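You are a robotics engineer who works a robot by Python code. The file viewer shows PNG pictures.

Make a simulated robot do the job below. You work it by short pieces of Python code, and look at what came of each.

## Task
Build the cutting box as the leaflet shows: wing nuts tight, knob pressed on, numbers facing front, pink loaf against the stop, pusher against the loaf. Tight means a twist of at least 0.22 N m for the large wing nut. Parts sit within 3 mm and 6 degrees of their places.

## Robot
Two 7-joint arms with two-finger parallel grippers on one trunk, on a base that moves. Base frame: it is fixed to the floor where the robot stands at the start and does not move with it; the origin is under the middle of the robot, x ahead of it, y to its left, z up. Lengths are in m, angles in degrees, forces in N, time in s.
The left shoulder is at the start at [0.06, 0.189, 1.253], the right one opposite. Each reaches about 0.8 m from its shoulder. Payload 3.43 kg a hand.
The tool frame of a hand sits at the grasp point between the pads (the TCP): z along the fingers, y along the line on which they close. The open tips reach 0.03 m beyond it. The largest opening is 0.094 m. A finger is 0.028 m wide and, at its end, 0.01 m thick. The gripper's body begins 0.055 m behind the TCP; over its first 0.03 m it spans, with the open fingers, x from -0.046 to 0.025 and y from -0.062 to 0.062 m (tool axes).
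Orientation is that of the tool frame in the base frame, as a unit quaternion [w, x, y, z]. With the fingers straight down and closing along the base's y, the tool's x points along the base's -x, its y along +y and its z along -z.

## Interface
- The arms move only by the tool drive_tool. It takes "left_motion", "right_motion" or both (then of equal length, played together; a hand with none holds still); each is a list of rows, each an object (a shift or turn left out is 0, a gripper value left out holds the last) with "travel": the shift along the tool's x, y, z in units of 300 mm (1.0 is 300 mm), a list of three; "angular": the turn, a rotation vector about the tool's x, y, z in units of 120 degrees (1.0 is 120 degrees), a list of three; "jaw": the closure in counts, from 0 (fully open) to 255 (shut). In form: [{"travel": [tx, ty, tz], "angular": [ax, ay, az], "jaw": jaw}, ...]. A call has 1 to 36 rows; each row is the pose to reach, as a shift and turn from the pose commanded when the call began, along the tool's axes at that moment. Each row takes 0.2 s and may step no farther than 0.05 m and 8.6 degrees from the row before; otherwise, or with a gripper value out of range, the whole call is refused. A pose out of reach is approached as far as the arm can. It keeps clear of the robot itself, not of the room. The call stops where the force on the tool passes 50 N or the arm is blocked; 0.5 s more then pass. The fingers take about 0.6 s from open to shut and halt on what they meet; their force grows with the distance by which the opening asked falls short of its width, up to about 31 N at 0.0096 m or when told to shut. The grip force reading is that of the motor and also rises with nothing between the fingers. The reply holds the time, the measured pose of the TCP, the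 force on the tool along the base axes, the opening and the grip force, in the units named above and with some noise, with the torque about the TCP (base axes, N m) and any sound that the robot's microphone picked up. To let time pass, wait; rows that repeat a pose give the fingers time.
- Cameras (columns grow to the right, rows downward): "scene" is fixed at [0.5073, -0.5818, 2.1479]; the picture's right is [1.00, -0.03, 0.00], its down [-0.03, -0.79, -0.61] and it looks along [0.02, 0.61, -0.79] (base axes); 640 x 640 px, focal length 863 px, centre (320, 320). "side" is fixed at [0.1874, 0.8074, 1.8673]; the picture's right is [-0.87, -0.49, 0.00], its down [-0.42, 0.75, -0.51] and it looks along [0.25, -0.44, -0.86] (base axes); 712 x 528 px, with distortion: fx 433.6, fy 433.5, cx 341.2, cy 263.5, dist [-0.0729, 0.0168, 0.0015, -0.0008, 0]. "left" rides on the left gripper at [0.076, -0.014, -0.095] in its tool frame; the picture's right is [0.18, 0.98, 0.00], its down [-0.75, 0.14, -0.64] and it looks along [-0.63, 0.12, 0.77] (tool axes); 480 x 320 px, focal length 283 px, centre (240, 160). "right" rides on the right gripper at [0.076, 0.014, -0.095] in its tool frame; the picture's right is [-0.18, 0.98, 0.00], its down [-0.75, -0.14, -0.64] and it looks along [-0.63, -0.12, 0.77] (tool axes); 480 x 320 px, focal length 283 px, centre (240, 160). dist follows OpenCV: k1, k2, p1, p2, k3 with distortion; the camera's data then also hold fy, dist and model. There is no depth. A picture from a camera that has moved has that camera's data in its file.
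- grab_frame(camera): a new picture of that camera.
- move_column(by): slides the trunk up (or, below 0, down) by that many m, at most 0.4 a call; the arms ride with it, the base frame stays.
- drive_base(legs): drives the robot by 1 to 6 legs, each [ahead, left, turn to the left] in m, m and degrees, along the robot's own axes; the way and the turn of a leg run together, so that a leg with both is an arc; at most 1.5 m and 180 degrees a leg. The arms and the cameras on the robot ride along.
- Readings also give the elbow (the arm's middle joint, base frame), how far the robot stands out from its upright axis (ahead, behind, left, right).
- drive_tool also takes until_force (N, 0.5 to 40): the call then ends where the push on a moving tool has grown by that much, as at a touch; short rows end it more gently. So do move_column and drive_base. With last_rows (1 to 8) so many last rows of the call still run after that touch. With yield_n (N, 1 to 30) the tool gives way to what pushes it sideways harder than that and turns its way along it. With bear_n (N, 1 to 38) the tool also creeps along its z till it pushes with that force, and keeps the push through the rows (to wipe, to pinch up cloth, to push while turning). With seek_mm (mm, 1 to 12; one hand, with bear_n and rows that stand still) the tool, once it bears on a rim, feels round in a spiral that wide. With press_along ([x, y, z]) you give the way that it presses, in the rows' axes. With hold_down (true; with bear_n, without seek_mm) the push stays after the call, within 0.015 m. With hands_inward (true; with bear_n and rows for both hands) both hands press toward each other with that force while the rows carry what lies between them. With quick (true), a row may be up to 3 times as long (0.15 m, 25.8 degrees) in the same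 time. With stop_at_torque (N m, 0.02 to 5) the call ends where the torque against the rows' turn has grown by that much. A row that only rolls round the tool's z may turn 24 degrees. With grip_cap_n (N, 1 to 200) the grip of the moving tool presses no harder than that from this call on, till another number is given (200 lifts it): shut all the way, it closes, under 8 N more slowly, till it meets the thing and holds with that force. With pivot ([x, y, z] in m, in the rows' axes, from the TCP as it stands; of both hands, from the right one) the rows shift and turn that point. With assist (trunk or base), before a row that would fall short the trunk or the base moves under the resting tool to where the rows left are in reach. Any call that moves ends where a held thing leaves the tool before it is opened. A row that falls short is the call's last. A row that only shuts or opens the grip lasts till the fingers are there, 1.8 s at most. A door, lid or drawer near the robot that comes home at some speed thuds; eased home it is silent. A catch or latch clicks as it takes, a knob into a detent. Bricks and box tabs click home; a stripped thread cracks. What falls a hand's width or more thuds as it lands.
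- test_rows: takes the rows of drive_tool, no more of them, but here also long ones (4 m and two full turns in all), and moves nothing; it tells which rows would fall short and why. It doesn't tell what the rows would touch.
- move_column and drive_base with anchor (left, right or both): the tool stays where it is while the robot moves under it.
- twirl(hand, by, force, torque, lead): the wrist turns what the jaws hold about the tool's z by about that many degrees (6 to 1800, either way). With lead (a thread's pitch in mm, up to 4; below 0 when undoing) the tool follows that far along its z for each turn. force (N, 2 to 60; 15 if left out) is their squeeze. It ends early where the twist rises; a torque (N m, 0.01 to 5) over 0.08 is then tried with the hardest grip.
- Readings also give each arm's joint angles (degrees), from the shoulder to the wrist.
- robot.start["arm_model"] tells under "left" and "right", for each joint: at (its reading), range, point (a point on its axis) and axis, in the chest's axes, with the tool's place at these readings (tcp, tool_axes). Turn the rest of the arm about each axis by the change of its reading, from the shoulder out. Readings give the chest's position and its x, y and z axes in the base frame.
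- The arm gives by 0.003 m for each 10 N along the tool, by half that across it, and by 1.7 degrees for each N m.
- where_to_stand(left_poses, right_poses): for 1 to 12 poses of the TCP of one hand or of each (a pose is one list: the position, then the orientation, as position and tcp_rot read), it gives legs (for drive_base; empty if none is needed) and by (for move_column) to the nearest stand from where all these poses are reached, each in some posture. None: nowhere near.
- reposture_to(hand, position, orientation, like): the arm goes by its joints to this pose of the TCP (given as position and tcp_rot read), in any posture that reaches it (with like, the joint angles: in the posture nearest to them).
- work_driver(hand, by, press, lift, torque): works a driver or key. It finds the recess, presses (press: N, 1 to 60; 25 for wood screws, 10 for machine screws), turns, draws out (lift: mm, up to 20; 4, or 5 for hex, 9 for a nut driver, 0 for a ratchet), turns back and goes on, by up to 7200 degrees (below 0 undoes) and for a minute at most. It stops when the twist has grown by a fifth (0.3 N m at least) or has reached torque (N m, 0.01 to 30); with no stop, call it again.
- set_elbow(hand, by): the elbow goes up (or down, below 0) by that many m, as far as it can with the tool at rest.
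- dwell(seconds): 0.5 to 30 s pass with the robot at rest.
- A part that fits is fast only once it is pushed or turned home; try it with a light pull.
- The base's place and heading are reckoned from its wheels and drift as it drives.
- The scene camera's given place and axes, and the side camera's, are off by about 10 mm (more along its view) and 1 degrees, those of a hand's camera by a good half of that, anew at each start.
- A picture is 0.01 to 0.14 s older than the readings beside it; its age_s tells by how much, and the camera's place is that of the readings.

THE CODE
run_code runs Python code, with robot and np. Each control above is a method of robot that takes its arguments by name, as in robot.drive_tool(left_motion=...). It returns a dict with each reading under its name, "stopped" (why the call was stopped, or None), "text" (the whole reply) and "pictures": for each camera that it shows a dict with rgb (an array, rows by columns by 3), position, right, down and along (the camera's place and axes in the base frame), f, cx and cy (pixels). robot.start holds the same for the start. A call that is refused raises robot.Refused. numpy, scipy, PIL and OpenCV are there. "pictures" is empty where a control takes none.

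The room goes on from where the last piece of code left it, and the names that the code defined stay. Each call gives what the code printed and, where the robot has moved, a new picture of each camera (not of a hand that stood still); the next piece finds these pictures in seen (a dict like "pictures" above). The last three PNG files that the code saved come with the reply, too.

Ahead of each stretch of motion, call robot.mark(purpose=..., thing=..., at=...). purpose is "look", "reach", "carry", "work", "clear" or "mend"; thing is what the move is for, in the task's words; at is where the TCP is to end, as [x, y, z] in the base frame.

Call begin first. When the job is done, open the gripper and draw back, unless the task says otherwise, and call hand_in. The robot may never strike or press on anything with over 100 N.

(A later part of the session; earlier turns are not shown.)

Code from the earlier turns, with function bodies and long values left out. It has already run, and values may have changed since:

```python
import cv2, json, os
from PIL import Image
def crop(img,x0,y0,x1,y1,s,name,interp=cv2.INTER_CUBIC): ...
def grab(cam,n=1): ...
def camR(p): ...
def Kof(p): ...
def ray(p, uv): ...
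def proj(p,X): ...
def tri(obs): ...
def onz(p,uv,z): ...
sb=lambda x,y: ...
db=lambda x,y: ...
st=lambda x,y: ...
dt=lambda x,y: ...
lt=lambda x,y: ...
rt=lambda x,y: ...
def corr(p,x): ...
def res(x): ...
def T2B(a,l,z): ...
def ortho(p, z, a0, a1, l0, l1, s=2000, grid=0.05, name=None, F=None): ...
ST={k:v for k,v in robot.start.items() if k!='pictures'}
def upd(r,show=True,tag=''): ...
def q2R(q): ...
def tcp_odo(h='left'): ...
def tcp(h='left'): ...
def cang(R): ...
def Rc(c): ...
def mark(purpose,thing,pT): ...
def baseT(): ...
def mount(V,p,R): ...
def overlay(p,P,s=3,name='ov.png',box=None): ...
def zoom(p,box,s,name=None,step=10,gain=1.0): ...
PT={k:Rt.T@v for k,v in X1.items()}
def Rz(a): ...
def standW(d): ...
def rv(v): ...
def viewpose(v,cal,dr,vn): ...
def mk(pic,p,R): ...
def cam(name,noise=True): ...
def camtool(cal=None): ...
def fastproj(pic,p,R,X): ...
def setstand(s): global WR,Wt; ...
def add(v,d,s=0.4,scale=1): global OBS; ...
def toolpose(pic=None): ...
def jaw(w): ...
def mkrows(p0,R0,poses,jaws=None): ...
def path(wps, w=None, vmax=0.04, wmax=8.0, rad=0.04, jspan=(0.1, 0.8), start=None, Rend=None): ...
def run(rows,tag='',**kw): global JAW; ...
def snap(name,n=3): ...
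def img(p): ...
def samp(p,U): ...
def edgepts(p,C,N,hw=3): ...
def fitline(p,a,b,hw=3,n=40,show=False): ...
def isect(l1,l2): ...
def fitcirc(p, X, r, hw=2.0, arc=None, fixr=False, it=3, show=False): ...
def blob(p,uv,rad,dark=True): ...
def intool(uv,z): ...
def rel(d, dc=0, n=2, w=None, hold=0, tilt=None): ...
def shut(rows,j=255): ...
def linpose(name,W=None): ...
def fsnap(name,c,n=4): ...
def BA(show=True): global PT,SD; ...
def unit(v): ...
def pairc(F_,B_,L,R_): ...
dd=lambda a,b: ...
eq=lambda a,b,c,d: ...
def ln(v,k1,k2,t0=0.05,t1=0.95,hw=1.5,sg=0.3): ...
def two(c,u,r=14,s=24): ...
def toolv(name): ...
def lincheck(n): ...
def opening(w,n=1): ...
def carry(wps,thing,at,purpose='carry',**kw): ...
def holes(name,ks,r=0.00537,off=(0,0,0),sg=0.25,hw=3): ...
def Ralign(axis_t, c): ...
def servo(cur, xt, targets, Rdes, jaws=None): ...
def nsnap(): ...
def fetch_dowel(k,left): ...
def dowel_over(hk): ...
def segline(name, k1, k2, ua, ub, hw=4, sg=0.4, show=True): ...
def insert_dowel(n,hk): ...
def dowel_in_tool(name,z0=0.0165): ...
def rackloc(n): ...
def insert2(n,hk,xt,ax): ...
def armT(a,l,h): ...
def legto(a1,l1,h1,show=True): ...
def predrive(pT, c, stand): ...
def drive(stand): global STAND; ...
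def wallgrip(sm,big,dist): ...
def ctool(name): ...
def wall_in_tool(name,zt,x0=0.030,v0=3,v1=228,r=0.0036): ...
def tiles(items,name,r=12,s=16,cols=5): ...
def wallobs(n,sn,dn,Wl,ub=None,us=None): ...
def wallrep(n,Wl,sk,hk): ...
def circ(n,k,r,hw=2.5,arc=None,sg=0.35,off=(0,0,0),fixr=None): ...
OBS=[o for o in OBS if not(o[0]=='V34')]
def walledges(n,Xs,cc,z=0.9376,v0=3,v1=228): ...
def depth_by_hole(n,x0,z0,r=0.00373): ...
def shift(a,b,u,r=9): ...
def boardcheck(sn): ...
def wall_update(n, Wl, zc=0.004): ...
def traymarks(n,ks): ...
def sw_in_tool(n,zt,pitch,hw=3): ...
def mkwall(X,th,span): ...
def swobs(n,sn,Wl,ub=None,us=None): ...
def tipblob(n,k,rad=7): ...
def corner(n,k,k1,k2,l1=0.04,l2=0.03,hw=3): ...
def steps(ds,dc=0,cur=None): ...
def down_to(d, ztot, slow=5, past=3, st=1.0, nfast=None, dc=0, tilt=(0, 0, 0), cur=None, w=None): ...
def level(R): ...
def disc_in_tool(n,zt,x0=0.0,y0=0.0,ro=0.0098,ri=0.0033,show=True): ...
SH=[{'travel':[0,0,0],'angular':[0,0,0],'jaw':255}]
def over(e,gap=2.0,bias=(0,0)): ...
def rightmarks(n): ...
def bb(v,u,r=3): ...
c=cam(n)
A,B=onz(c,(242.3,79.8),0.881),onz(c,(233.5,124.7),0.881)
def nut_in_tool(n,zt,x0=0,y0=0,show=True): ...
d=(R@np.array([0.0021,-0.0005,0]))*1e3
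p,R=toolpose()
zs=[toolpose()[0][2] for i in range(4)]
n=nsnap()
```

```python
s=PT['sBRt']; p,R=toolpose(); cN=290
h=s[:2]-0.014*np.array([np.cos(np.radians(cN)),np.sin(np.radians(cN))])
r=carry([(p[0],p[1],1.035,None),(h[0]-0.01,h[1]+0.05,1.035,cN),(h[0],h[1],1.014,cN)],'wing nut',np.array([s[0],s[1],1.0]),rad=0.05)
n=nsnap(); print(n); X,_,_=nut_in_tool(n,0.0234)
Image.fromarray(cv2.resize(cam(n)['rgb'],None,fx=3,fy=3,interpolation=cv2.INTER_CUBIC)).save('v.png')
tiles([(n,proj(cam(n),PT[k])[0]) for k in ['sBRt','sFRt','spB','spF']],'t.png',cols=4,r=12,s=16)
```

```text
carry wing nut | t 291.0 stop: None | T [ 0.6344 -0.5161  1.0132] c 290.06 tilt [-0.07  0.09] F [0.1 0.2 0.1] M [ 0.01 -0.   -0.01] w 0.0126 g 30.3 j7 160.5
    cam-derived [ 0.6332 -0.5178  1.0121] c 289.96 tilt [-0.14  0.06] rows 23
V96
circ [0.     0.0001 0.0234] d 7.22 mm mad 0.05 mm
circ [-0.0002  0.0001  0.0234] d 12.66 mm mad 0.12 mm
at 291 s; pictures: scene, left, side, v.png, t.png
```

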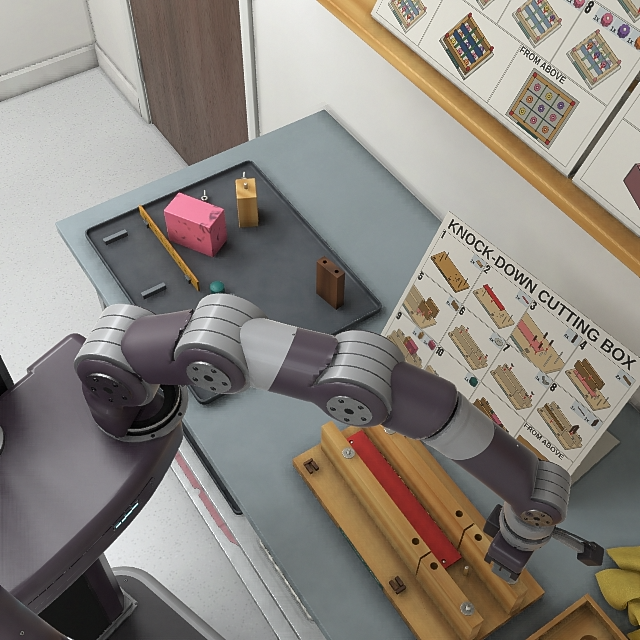

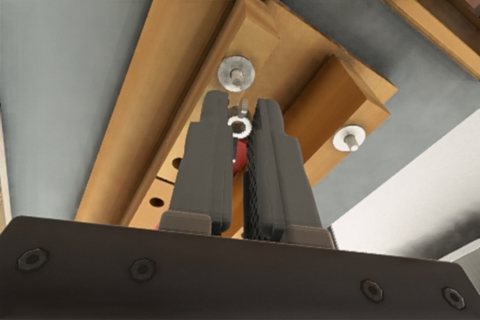

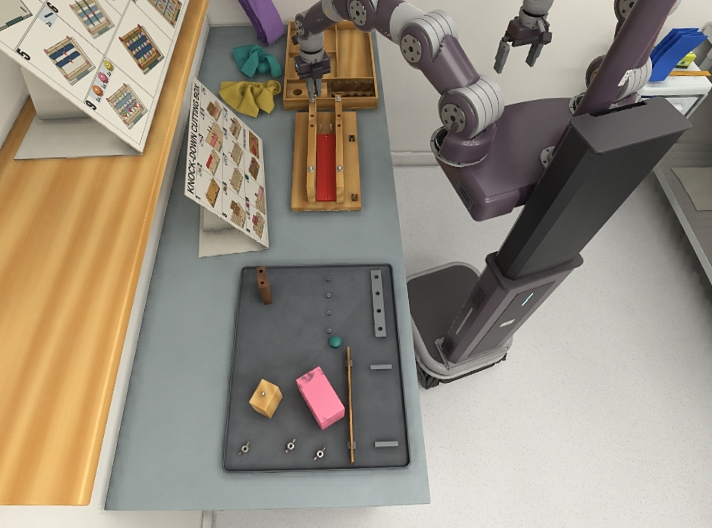

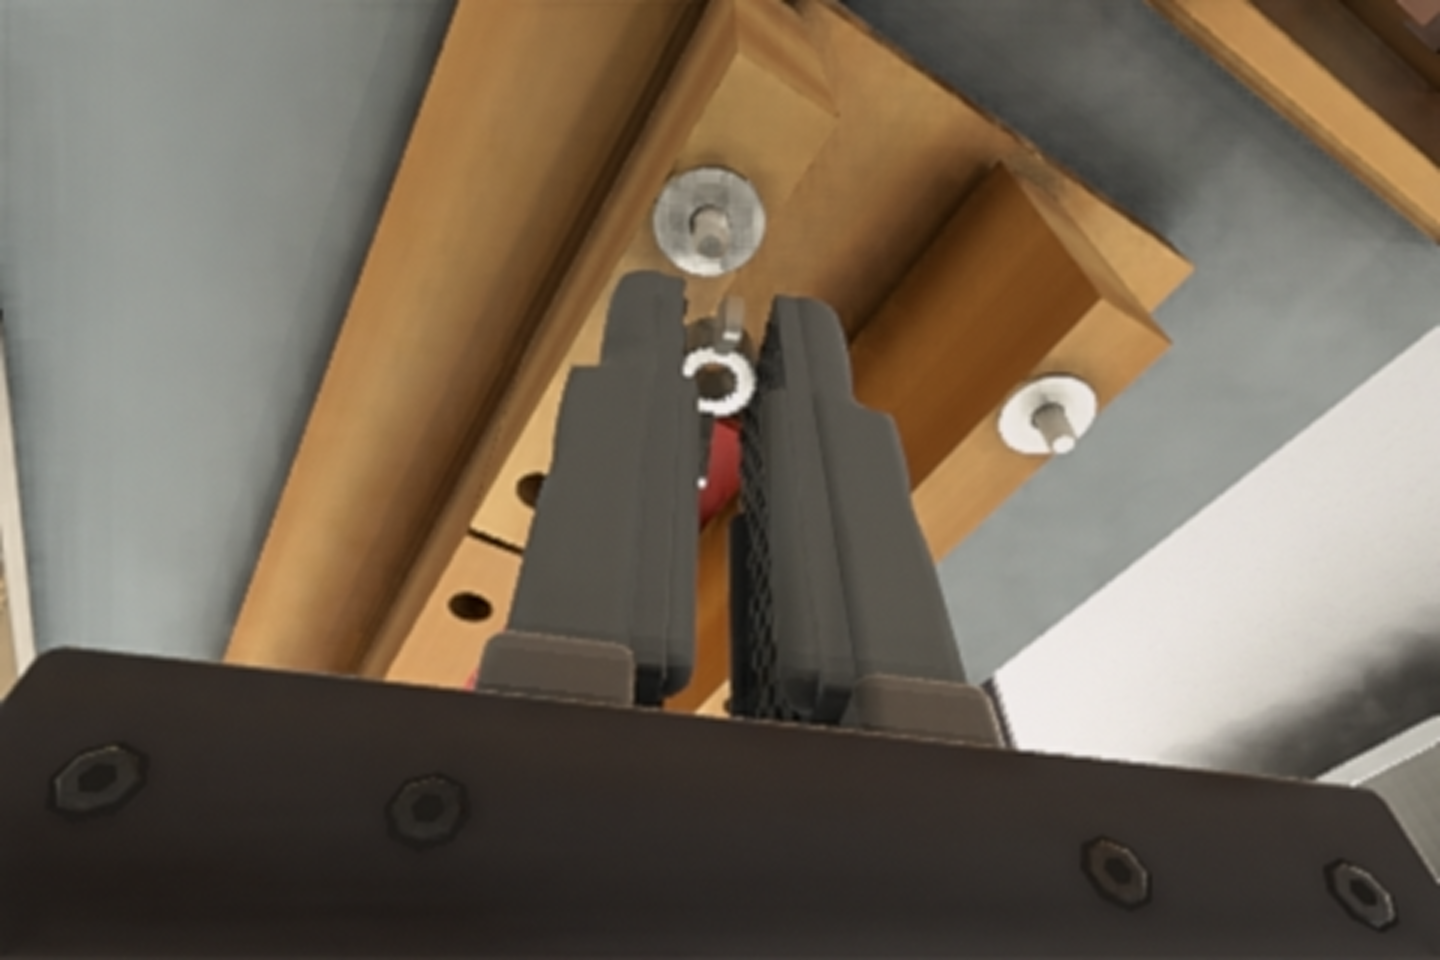

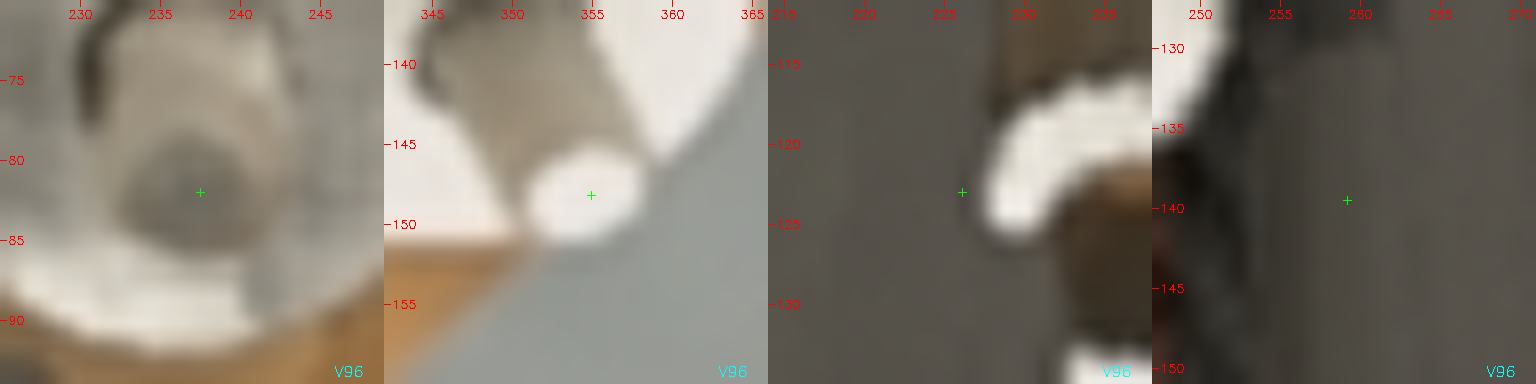

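```python
add(n,{'sBRt':(236.7,82.3),'sFRt':(354.5,148.3)},0.3); BA(show=False)
PT['WBR']=np.array([0.6404,-0.5297,0.9595])
def fixmarks(n,ks,segs=()):
    for k in ks:
        if k in('WFR','WBR','WBL','WFL'): circ(n,k,0.0098,hw=4,sg=0.25)
        elif k in('XB','XF','WB','WF'): circ(n,k,0.0054,hw=4)
        else: add(n,{k:blob(cam(n),proj(cam(n),PT[k])[0],6,dark=False)},0.4)
    for sg in segs: segline(n,*sg)
    BA(show=False)
fixmarks(n,['WFR','WBR','WB'],[('c_BL','c_BR',('v',10),('v',210))])
p,R=toolv(n); xw=np.array([0.0,0.0001,0.0323]); e=(p+R@xw-PT['sBRt'])*1e3; print(p,np.degrees(R[:2,2]),'nut - stud',e,proj(cam(n),PT['sBRt']))
assert 10<np.hypot(*e[:2])<18 and 8<e[2]<14
# can it turn there?
p0,R0=toolpose(); tr=(R0.T@(-e*1e-3+[0,0,-0.003]))/0.3
print(robot.test_rows(left_motion=[{'travel':list(tr),'angular':[0,0,0]},{'travel':list(tr),'angular':[0,0,1.3]},{'travel':list(tr),'angular':[0,0,2.65]}])['text'])
mark('carry','wing nut',PT['sBRt']+[0,0,0.031])
r=run(over(e,2.5,(0,-0.2)),'over stud',until_force=3)
n=nsnap(); print(n)
fixmarks(n,['WFR','WB'],[('c_BL','c_BR',('v',10),('v',210))])
p,R=toolv(n); e=(p+R@xw-PT['sBRt'])*1e3; print(e,proj(cam(n),PT['sBRt']))
zoom(cam(n),(200,75,280,155),12,'z.png')
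```

```text
circ [ 0.5597 -0.5292  0.9595] d 19.40 mm mad 0.07 mm
circ [ 0.6405 -0.5292  0.9595] d 19.23 mm mad 0.05 mm
circ [ 0.6407 -0.4107  0.9572] d 10.68 mm mad 0.08 mm
line mad 0.06 g 36.5
[ 0.6331 -0.5181  1.0122] [-0.1242  0.0689] nut - stud [-7.5187 11.4305 10.8294] [[236.8715  82.2953]]
every row is in reach
over stud | t 292.9 stop: None | T [ 0.642  -0.5276  1.0066] c 290.06 tilt [-0.07  0.09] F [ 0.4 -0.2  0.5] M [ 0.04  0.   -0.01] w 0.0126 g 30.6 j7 160.6
    cam-derived [ 0.6404 -0.5289  1.0056] c 289.97 tilt [-0.12  0.04] rows 4
V97
circ [ 0.5592 -0.5294  0.9594] d 19.49 mm mad 0.07 mm
circ [ 0.6416 -0.4102  0.9573] d 9.03 mm mad 0.25 mm
line mad 0.06 g 40.7
[-0.38    0.9523  3.9443] [[238.5026 111.7352]]
at 293 s; pictures: scene, left, side, z.png
```

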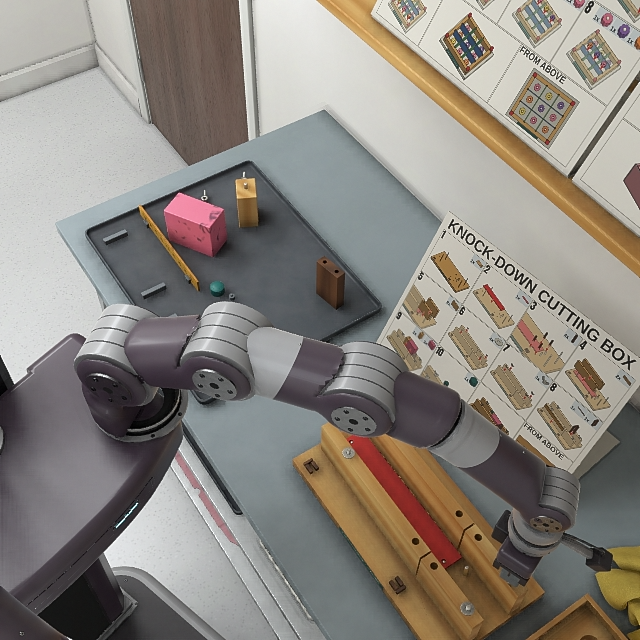

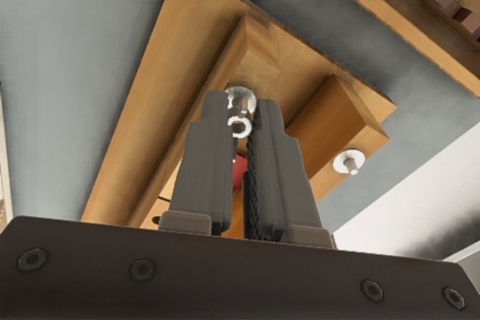

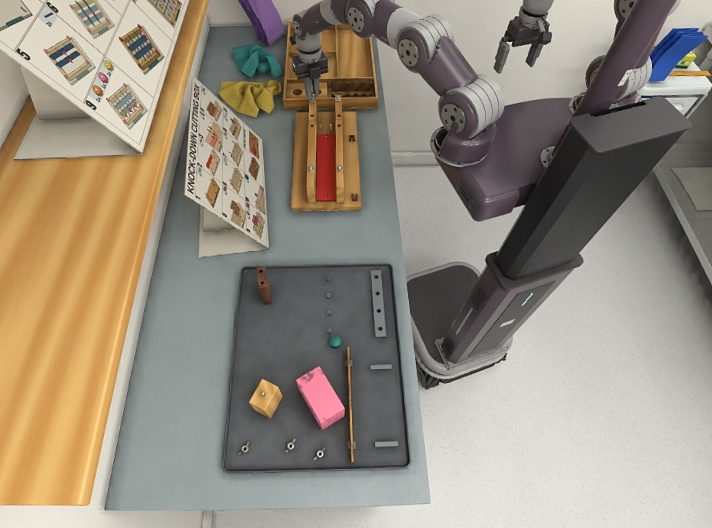

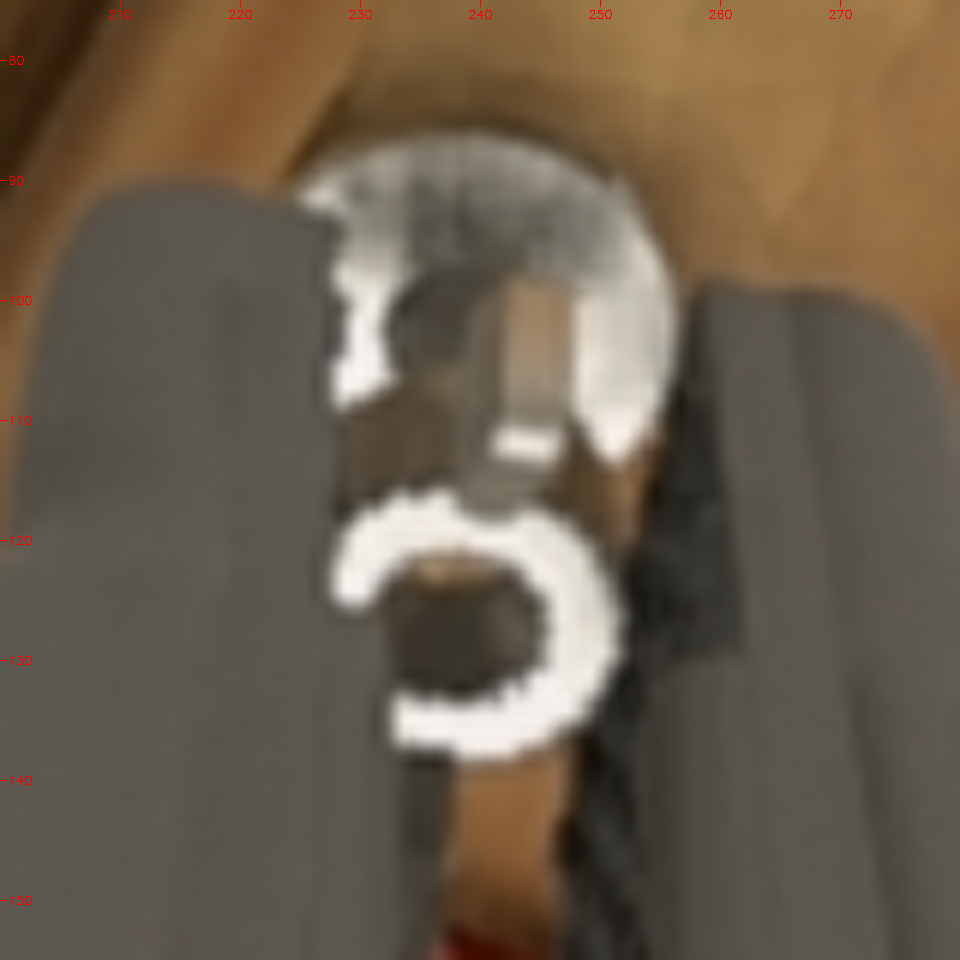

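```python
def drop(v,k):
    global OBS
    OBS=[o for o in OBS if not(o[0]==v and o[1]==k)]
drop(n,'WB'); BA(show=False)
circ(n,'WBR',0.0097,hw=3,arc=(cang(R)-95,cang(R)+35),sg=0.4); add(n,{'sFRt':blob(cam(n),proj(cam(n),PT['sFRt'])[0],5.5,dark=False)},0.6); BA(show=False)
p,R=toolv(n); e=(p+R@xw-PT['sBRt'])*1e3; print(e)
r=run(steps([(-e[0],-e[1]-0.1,-z) for z in [1.5,3,4.2,5.4,6.6,7.8,9,10.2,11.4]]),'nut on stud',until_force=4)
n=nsnap(); print(n); p,R=toolpose(); print('nut base',p+R@xw,(p+R@xw-PT['sBRt'])*1e3); X,_,_=nut_in_tool(n,0.0234)
zoom(cam(n),(200,75,280,155),12,'z.png')
```

```text
circ [ 0.6406 -0.5292  0.9596] d 19.40 mm mad 0.05 mm
[-0.1094  0.8553  4.0019]
nut on stud | t 295.1 stop: stopped in row 9 (left hand): the force on the tool changed by as much as was asked; the commanded pose now lies on the row's line, as far along as the tool got | T [ 0.6417 -0.5294  0.9983] c 290.06 tilt [-0.15  0.17] F [-1.7 -0.2  0.7] M [-0.04  0.02 -0.03] w 0.0126 g 31.3 j7 160.6
    ["stopped in row 9 (left hand): the force on the tool changed by as much as was asked; the commanded pose now lies on the row's line, as far along as the tool got"]
    cam-derived [ 0.6415 -0.5293  0.9957] c 289.97 tilt [-0.17  0.09] rows 9
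V98
nut base [ 0.6413 -0.5293  0.9634] [ 0.8341  0.27   -5.7037]
circ [0.0001 0.0001 0.0234] d 7.19 mm mad 0.11 mm
circ [0.     0.0005 0.0234] d 12.01 mm mad 0.17 mm
at 295 s; pictures: scene, left, side, z.png
```

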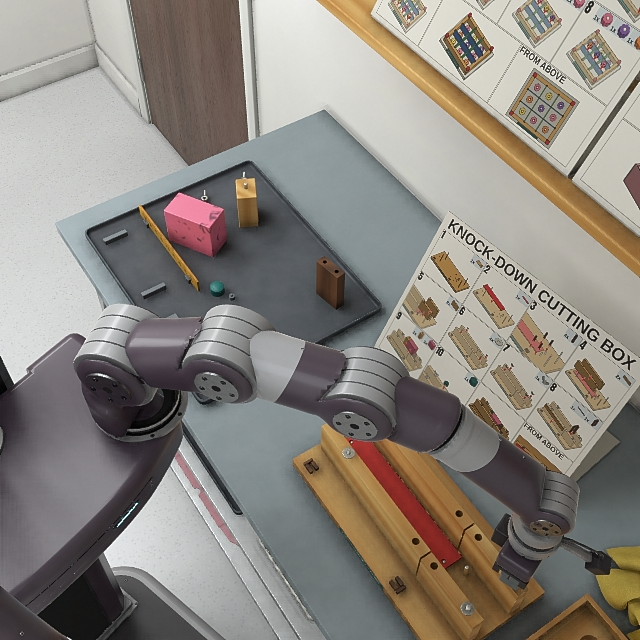

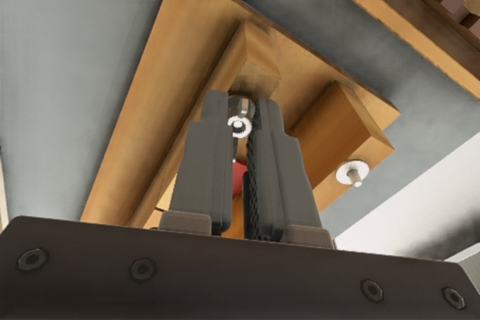

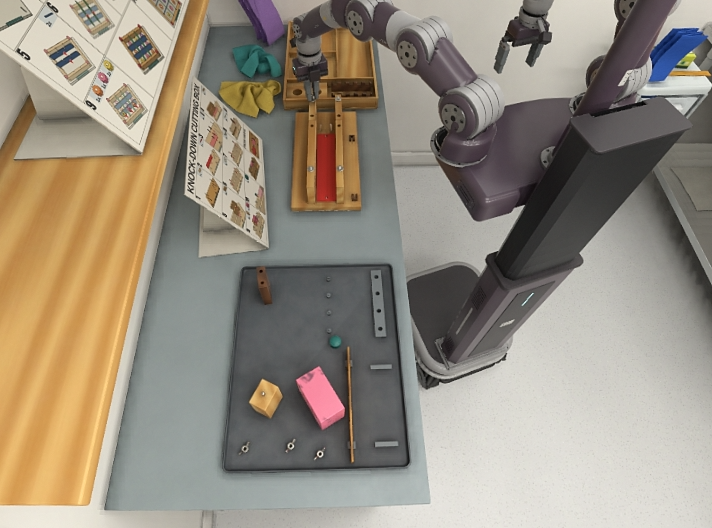

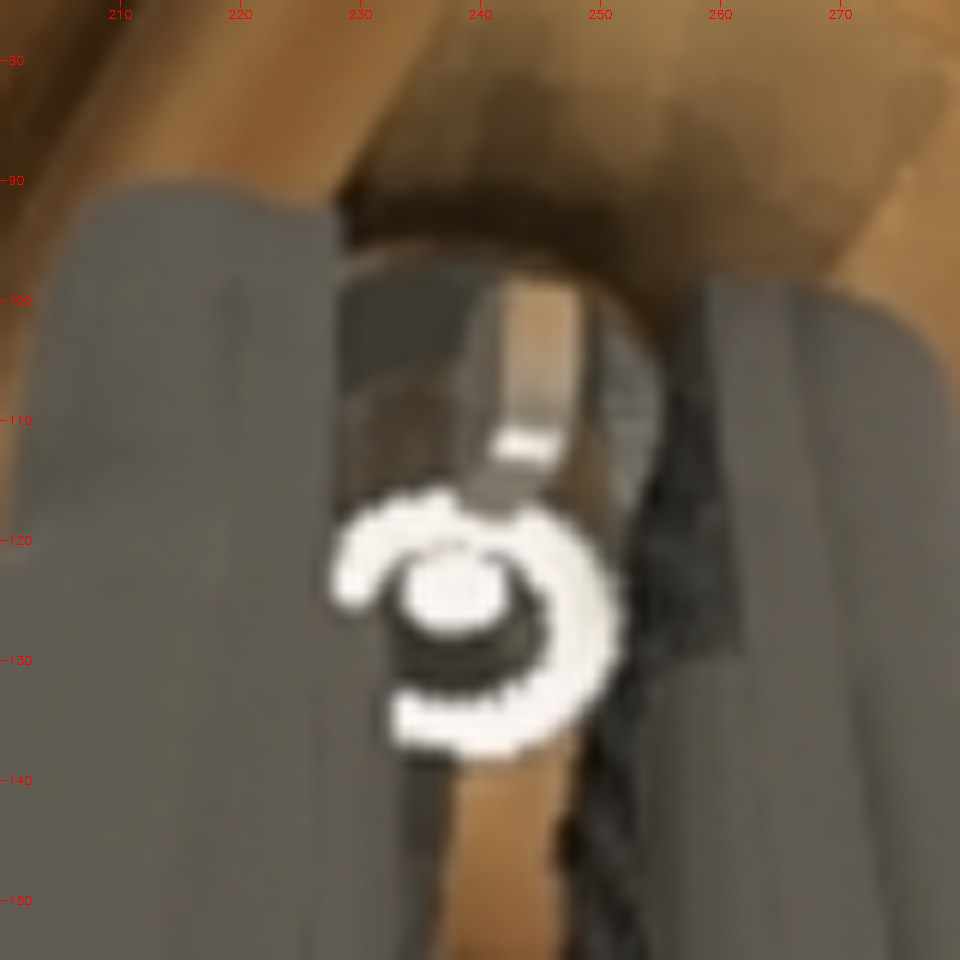

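```python
def roll(deg,st=24.0,dz=0,j=None,d0=(0,0,0)):
    k=int(np.ceil(abs(deg)/st-1e-9)); rows=[]
    for i in range(1,k+1):
        rw={'travel':[d0[0]/300,d0[1]/300,(d0[2]+dz*i/k)/300],'angular':[0,0,deg*i/k/120]}
        if j is not None: rw['jaw']=j
        rows.append(rw)
    return rows
print(ST['left joints allow a turn about the tool\'s z of'])
mark('work','wing nut',PT['sBRt']+[0,0,0.023])
r=run(roll(320),'turn',bear_n=4,stop_at_torque=0.12)
n=nsnap(); print(n); p,R=toolpose(); print('nut base',(p+R@xw-PT['sBRt'])*1e3); X,_,_=nut_in_tool(n,0.0234)
zoom(cam(n),(200,75,280,155),12,'z.png'); print(r['text'])
```

```text
[330.0, -10.0]
turn | t 298.4 stop: None | T [ 0.6413 -0.5277  0.9975] c 329.63 tilt [-0.18  0.37] F [0.4 1.3 3.9] M [0.01 0.04 0.01] w 0.0126 g 30.4 j7 -159.5
    cam-derived [ 0.641  -0.5289  0.9953] c 329.73 tilt [-0.18  0.38] rows 14
V99
nut base [ 0.3933  0.788  -6.1176]
circ [ 0.0001 -0.0001  0.0234] d 7.28 mm mad 0.06 mm
circ [-0.0001  0.0007  0.0234] d 11.65 mm mad 0.17 mm
clock: 298.4
left_position: [0.8154, -0.1411, 0.9975]
left_tcp_rot: [-0.002, 1.0, -0.009, -0.003]
left_wrist_force: [-0.3, 1.3, 3.9]
left_ft_torque: [-0.01, 0.04, 0.01]
left_grip_width: 0.0126
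left_finger_force: 30.4
left_joint angles: [21.4, 67.2, 13.4, 45.1, -0.1, 54.7, -159.5]
left_elbow: [0.5922, -0.0546, 1.3317]
right_position: [0.2843, -0.355, 1.1571]
right_tcp_rot: [-0.001, 0.366, 0.931, 0.0]
right_wrist_force: [-0.2, 0.1, 0.5]
right_ft_torque: [-0.03, 0.02, -0.02]
right_grip_width: 0.0943
right_finger_force: 0.1
right_joint angles: [-12.4, 9.9, 5.6, 134.2, -0.1, 30.3, 12.5]
right_elbow: [0.1375, -0.2713, 1.581]
left joints allow a turn about the tool's z of: [10.0, -330.0]
trunk travel left (down, up): [-0.851, 0.139]
robot x, y, heading: [0.1323, -0.0376, -42.7]
stands out: [0.642, 0.25, 0.478, 0.266]
chest position: [0.1358, -0.0399, 1.2777]
chest axes: [[0.7331, -0.6802, -0.001], [0.6802, 0.7331, -0.0004], [0.0011, -0.0004, 1.0]]
stops so far: 1, the hardest at 52 N
at 298 s; pictures: scene, left, side, z.png
```

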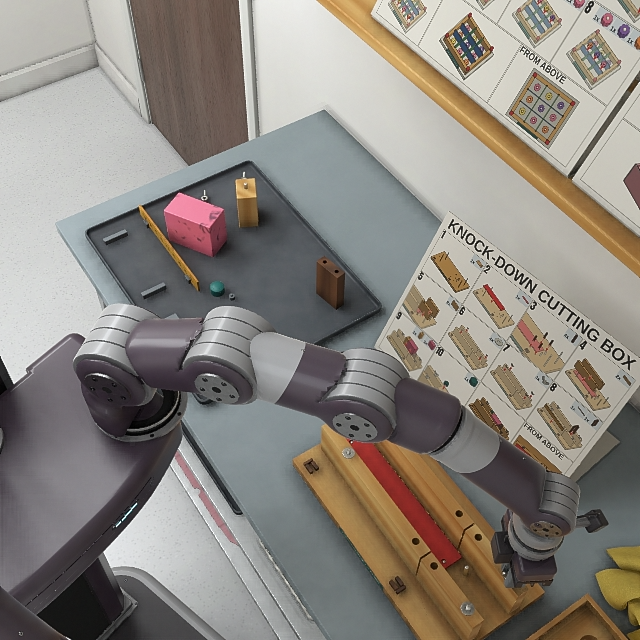

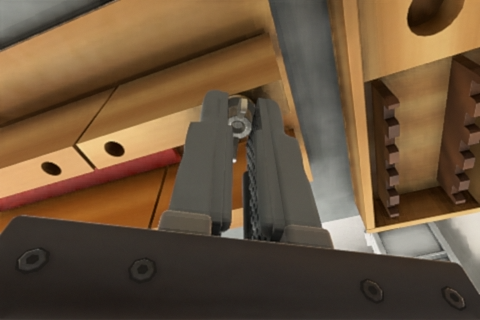

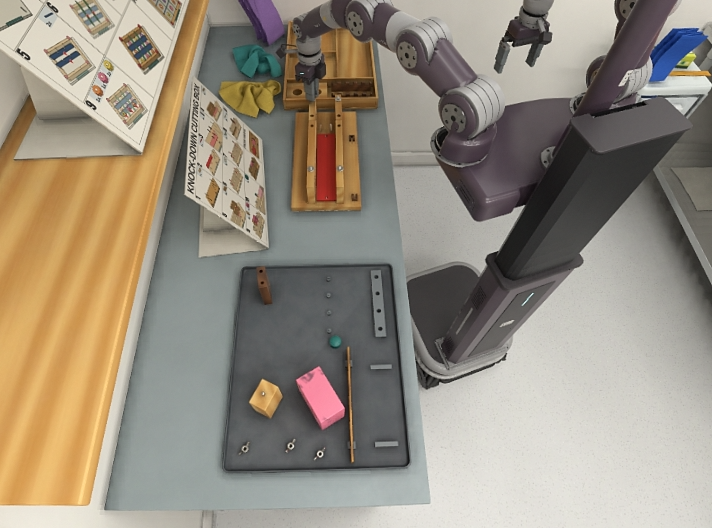

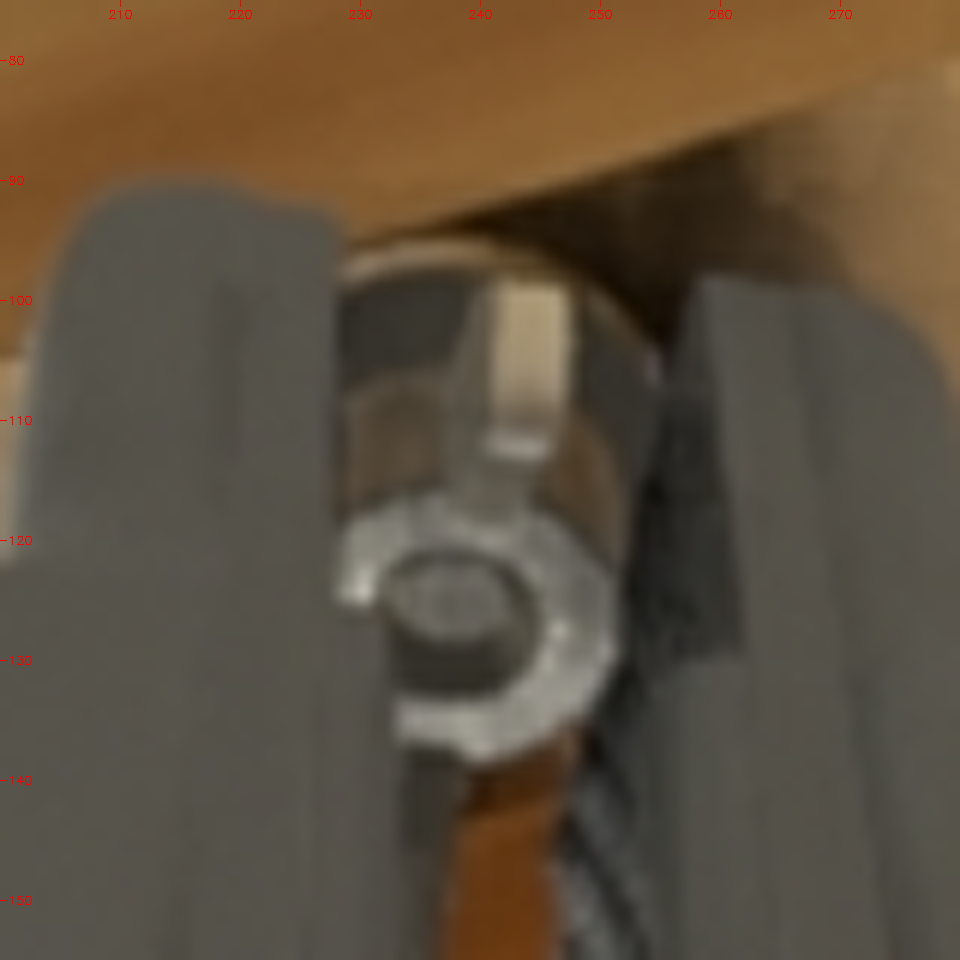

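```python
def rewind(deg,up=0.0,w=0.042,**kw):
    rows=opening(w)
    try:
        rr=rows+roll(-deg,dz=-up); rr=rr+[dict(rr[-1],jaw=255)]; return run(rr,'rewind',**kw)
    except robot.Refused as ex:
        print('refused',ex); rr=rows+[{'travel':[0,0,-up/300],'angular':[0,0,0]}]+roll(-deg,d0=(0,0,-up)); rr=rr+[dict(rr[-1],jaw=255)]; return run(rr,'rewind',**kw)
r=rewind(328,up=1.2)
n=nsnap(); print(n); p,R=toolpose(); print('nut base',(p+R@xw-PT['sBRt'])*1e3); X,_,_=nut_in_tool(n,0.0234)
zoom(cam(n),(200,75,280,175),10,'z.png')
```

```text
rewind | t 303.2 stop: None | T [ 0.6413 -0.5279  0.9954] c 298.14 tilt [-0.08  0.24] F [-2.6  2.6 -0.3] M [ 0.01 -0.03 -0.03] w 0.0117 g 30.8 j7 168.8
    cam-derived [ 0.6414 -0.5291  0.9944] c 297.95 tilt [-0.3  0.3] rows 16
V100
nut base [ 0.725   0.5757 -7.0426]
circ [0.     0.0006 0.0234] d 6.56 mm mad 0.13 mm
circ [0.0002 0.0006 0.0234] d 12.02 mm mad 0.14 mm
at 303 s; pictures: scene, left, side, z.png
```

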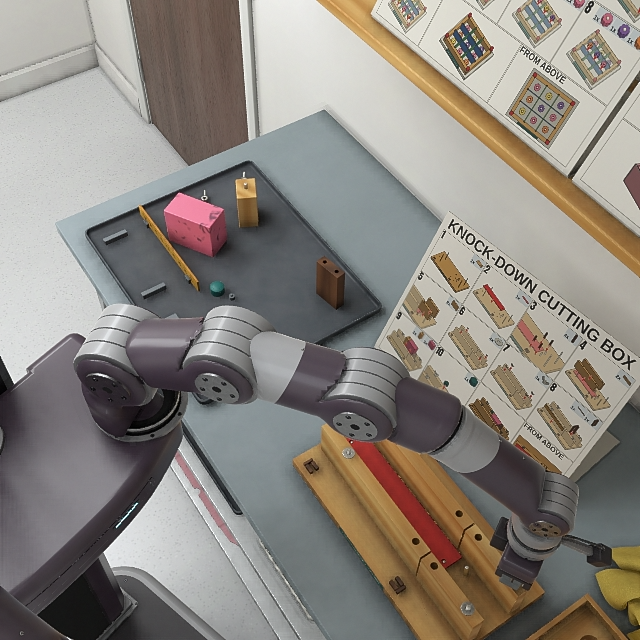

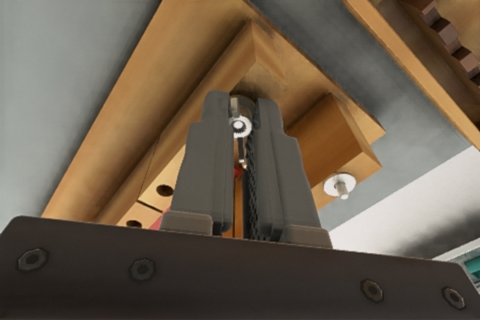

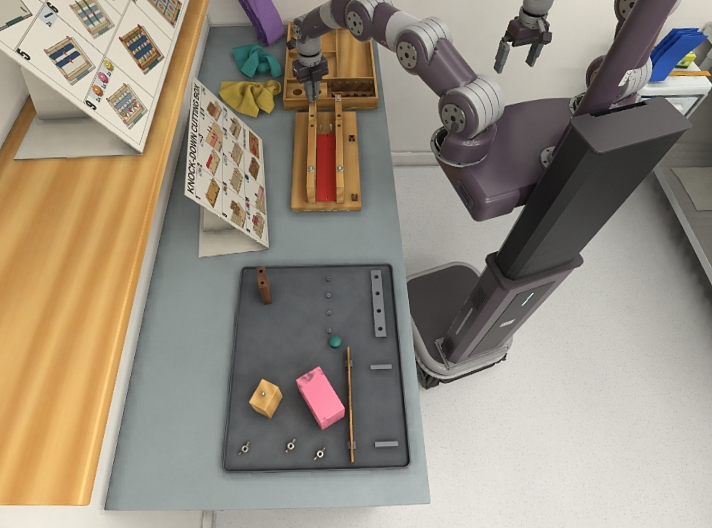

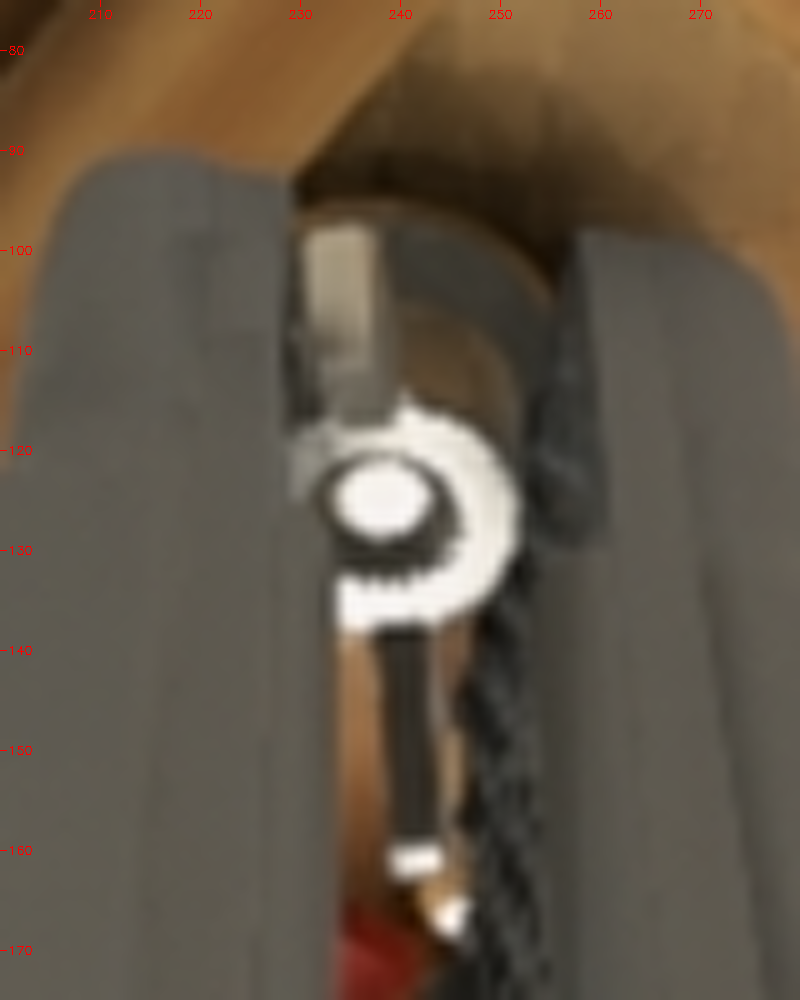

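```python
def fwd(): return ST["left joints allow a turn about the tool's z of"][0]
def bwd(): return -ST["left joints allow a turn about the tool's z of"][1]
print(fwd(),bwd())
r=run(roll(336,dz=0.93),'turn',stop_at_torque=0.10)
n=nsnap(); print(n); p,R=toolpose(); print('nut base',(p+R@xw-PT['sBRt'])*1e3)
a=zoom(cam(n),(200,75,280,175),8)
if not r['stopped']:
    r=rewind(337,up=0); n=nsnap(); p,R=toolpose(); print(n,'nut base',(p+R@xw-PT['sBRt'])*1e3)
b=zoom(cam(n),(200,75,280,175),8); Image.fromarray(np.hstack([a,b])).save('z.png')
```

```text
340.0 -0.0
turn | t 306.6 stop: None | T [ 0.6408 -0.5286  0.9945] c 321.94 tilt [-0.06  0.32] F [-2.3 -1.3  0.2] M [ 0.06 -0.03  0.01] w 0.0117 g 31.0 j7 -167.2
    cam-derived [ 0.64   -0.5303  0.9922] c 321.97 tilt [-0.07  0.3 ] rows 14
V101
nut base [-0.5825 -0.6535 -9.2469]
rewind | t 311.1 stop: None | T [ 0.6424 -0.5286  0.9962] c 298.97 tilt [-0.49  0.16] F [-0.2  0.1  1.7] M [-0.04 -0.   -0.04] w 0.0117 g 30.6 j7 169.4
    cam-derived [ 0.6414 -0.5298  0.9948] c 299.03 tilt [-0.39  0.07] rows 17
V102 nut base [ 0.6393 -0.2866 -6.6091]
at 311 s; pictures: scene, side, z.png
```

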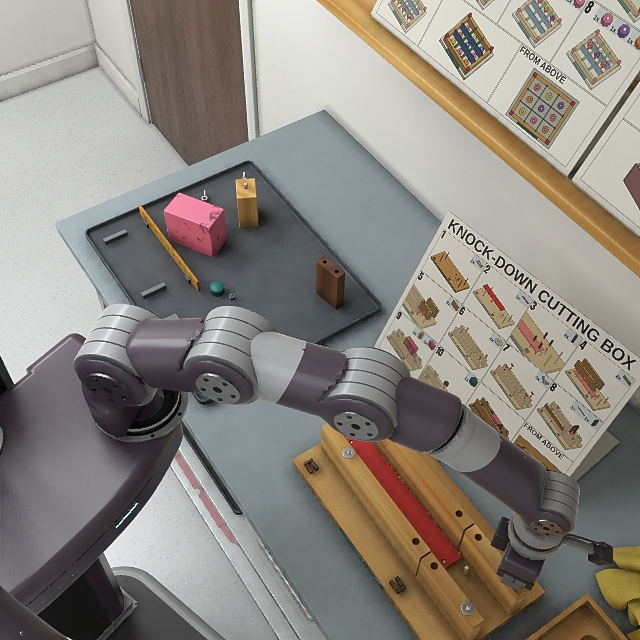

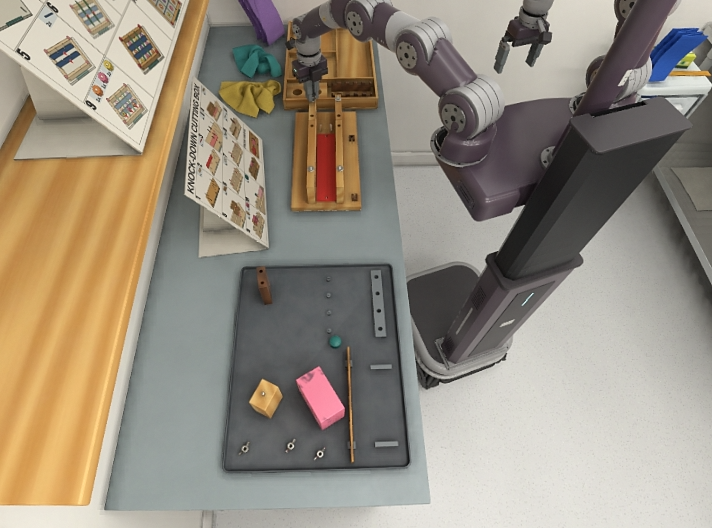

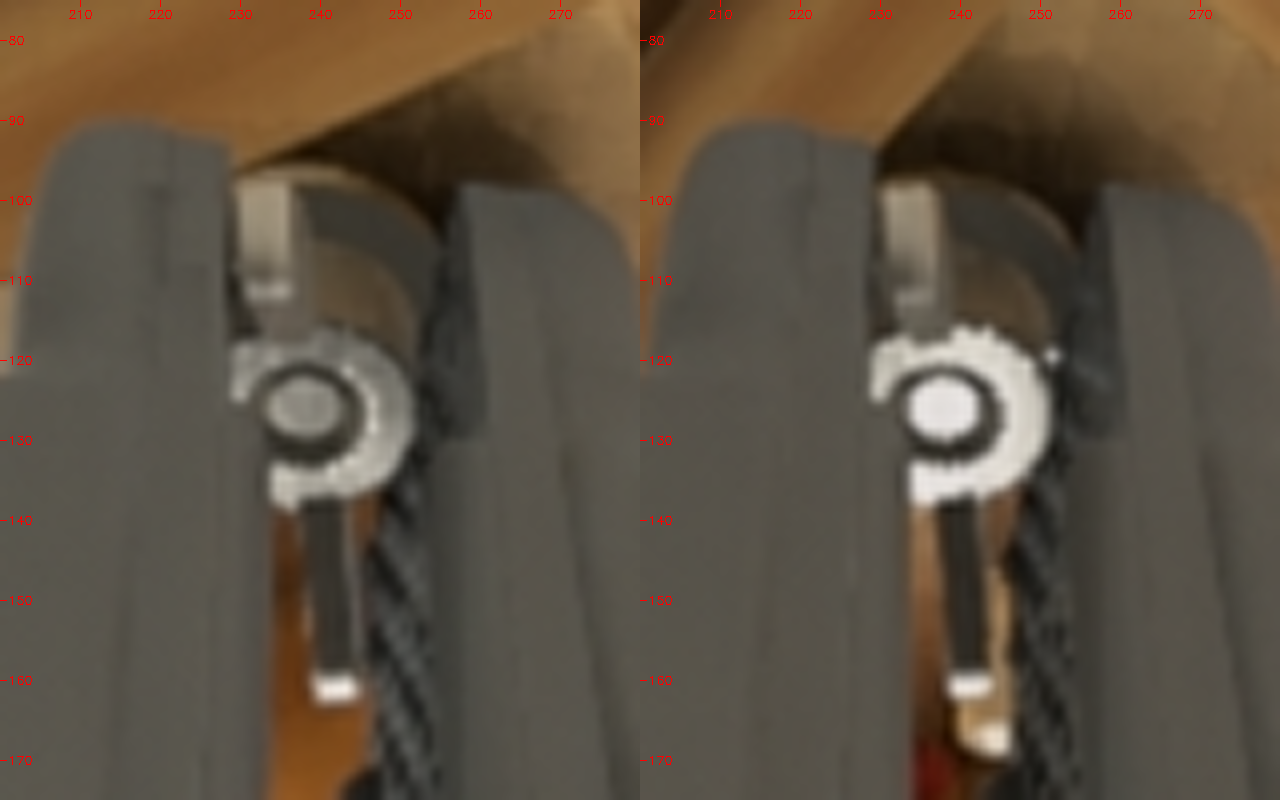

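```python
r=run(roll(336,dz=0.93),'turn',stop_at_torque=0.10)
n=nsnap(); print(n); p,R=toolpose(); print('nut base',(p+R@xw-PT['sBRt'])*1e3)
a=zoom(cam(n),(200,75,280,175),8)
if not r['stopped']:
    r=rewind(336,up=0); n=nsnap(); p,R=toolpose(); print(n,'nut base',(p+R@xw-PT['sBRt'])*1e3)
b=zoom(cam(n),(200,75,280,175),8); Image.fromarray(np.hstack([a,b])).save('z.png')
```

```text
turn | t 314.3 stop: None | T [ 0.6429 -0.5295  0.9944] c 322.51 tilt [-0.03  0.16] F [ 0.9 -0.8  3. ] M [ 0.05 -0.04  0.03] w 0.0117 g 30.5 j7 -166.7
    cam-derived [ 0.6409 -0.5308  0.9929] c 322.53 tilt [0.01 0.07] rows 14
V103
nut base [ 0.4417 -1.3461 -8.4886]
rewind | t 318.4 stop: None | T [ 0.6416 -0.5298  0.9945] c 299.08 tilt [-0.08 -0.08] F [ 0.6 -1.8  2.1] M [0.01 0.04 0.02] w 0.0117 g 30.9 j7 169.6
    cam-derived [ 0.6409 -0.5308  0.9925] c 298.98 tilt [-0.16 -0.07] rows 16
V104 nut base [ 0.2639 -1.4014 -8.9533]
at 318 s; pictures: scene, side, z.png
```

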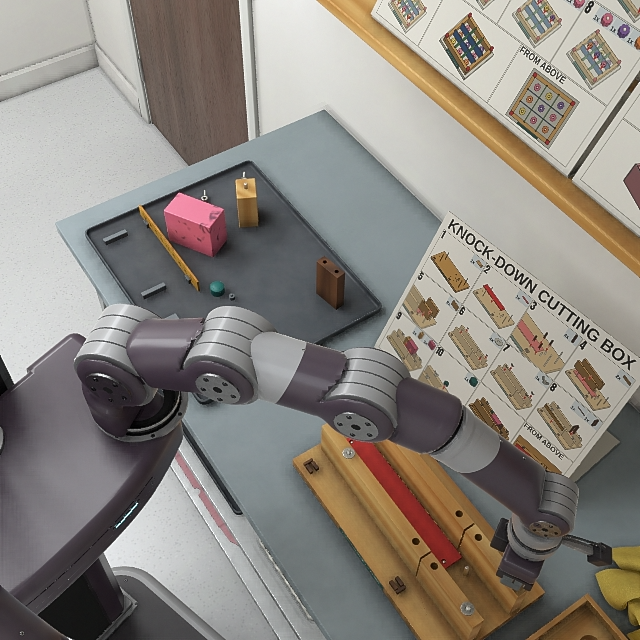

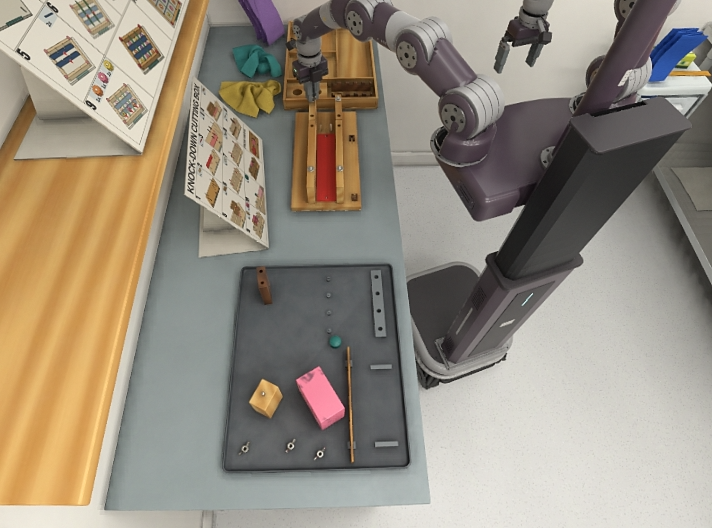

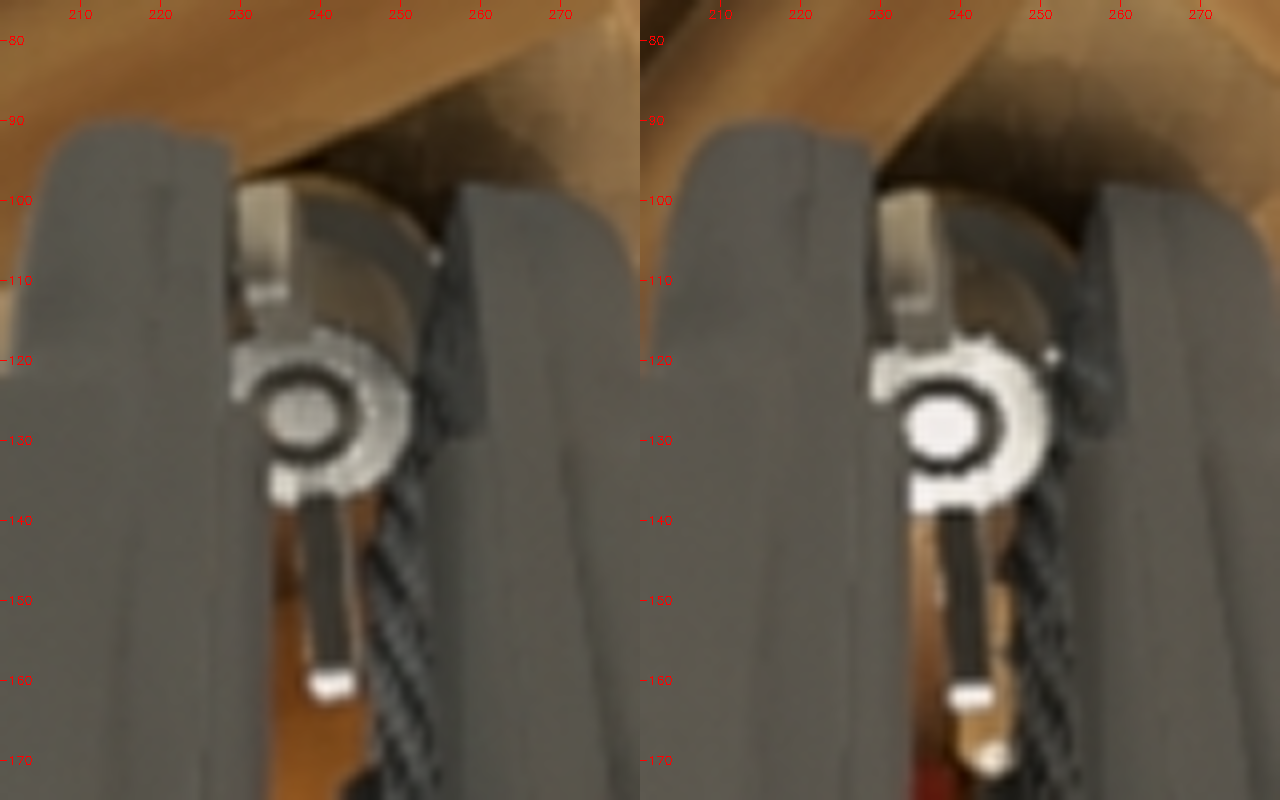

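```python
j0=ST['left_joint angles'][6]
r=run(roll(336,st=12,dz=0.4),'turn',stop_at_torque=0.10)
n=nsnap(); print(n); p,R=toolpose(); print('turned',j0-ST['left_joint angles'][6],'nut base',(p+R@xw-PT['sBRt'])*1e3)
zoom(cam(n),(200,75,280,175),8,'z.png'); print(r['text'][-400:])
```

```text
turn | t 324.4 stop: None | T [ 0.6419 -0.5289  0.9928] c 322.75 tilt [0. 0.] F [ 1. -1.  0.] M [-0.06 -0.03 -0.01] w 0.0117 g 30.8 j7 -166.5
    cam-derived [ 0.6404 -0.5298  0.9905] c 322.74 tilt [-0.13  0.1 ] rows 28
V105
turned 336.1 nut base [ -0.2064  -0.2804 -10.9039]
ght_elbow: [0.1357, -0.2722, 1.5791]
left joints allow a turn about the tool's z of: [0.0, -330.0]
trunk travel left (down, up): [-0.851, 0.139]
robot x, y, heading: [0.1323, -0.0376, -42.7]
stands out: [0.65, 0.25, 0.471, 0.266]
chest position: [0.1366, -0.0401, 1.2784]
chest axes: [[0.7331, -0.6802, -0.0022], [0.6802, 0.7331, -0.0011], [0.0024, -0.0007, 1.0]]
stops so far: 1, the hardest at 52 N
at 324 s; pictures: scene, left, side, z.png
```

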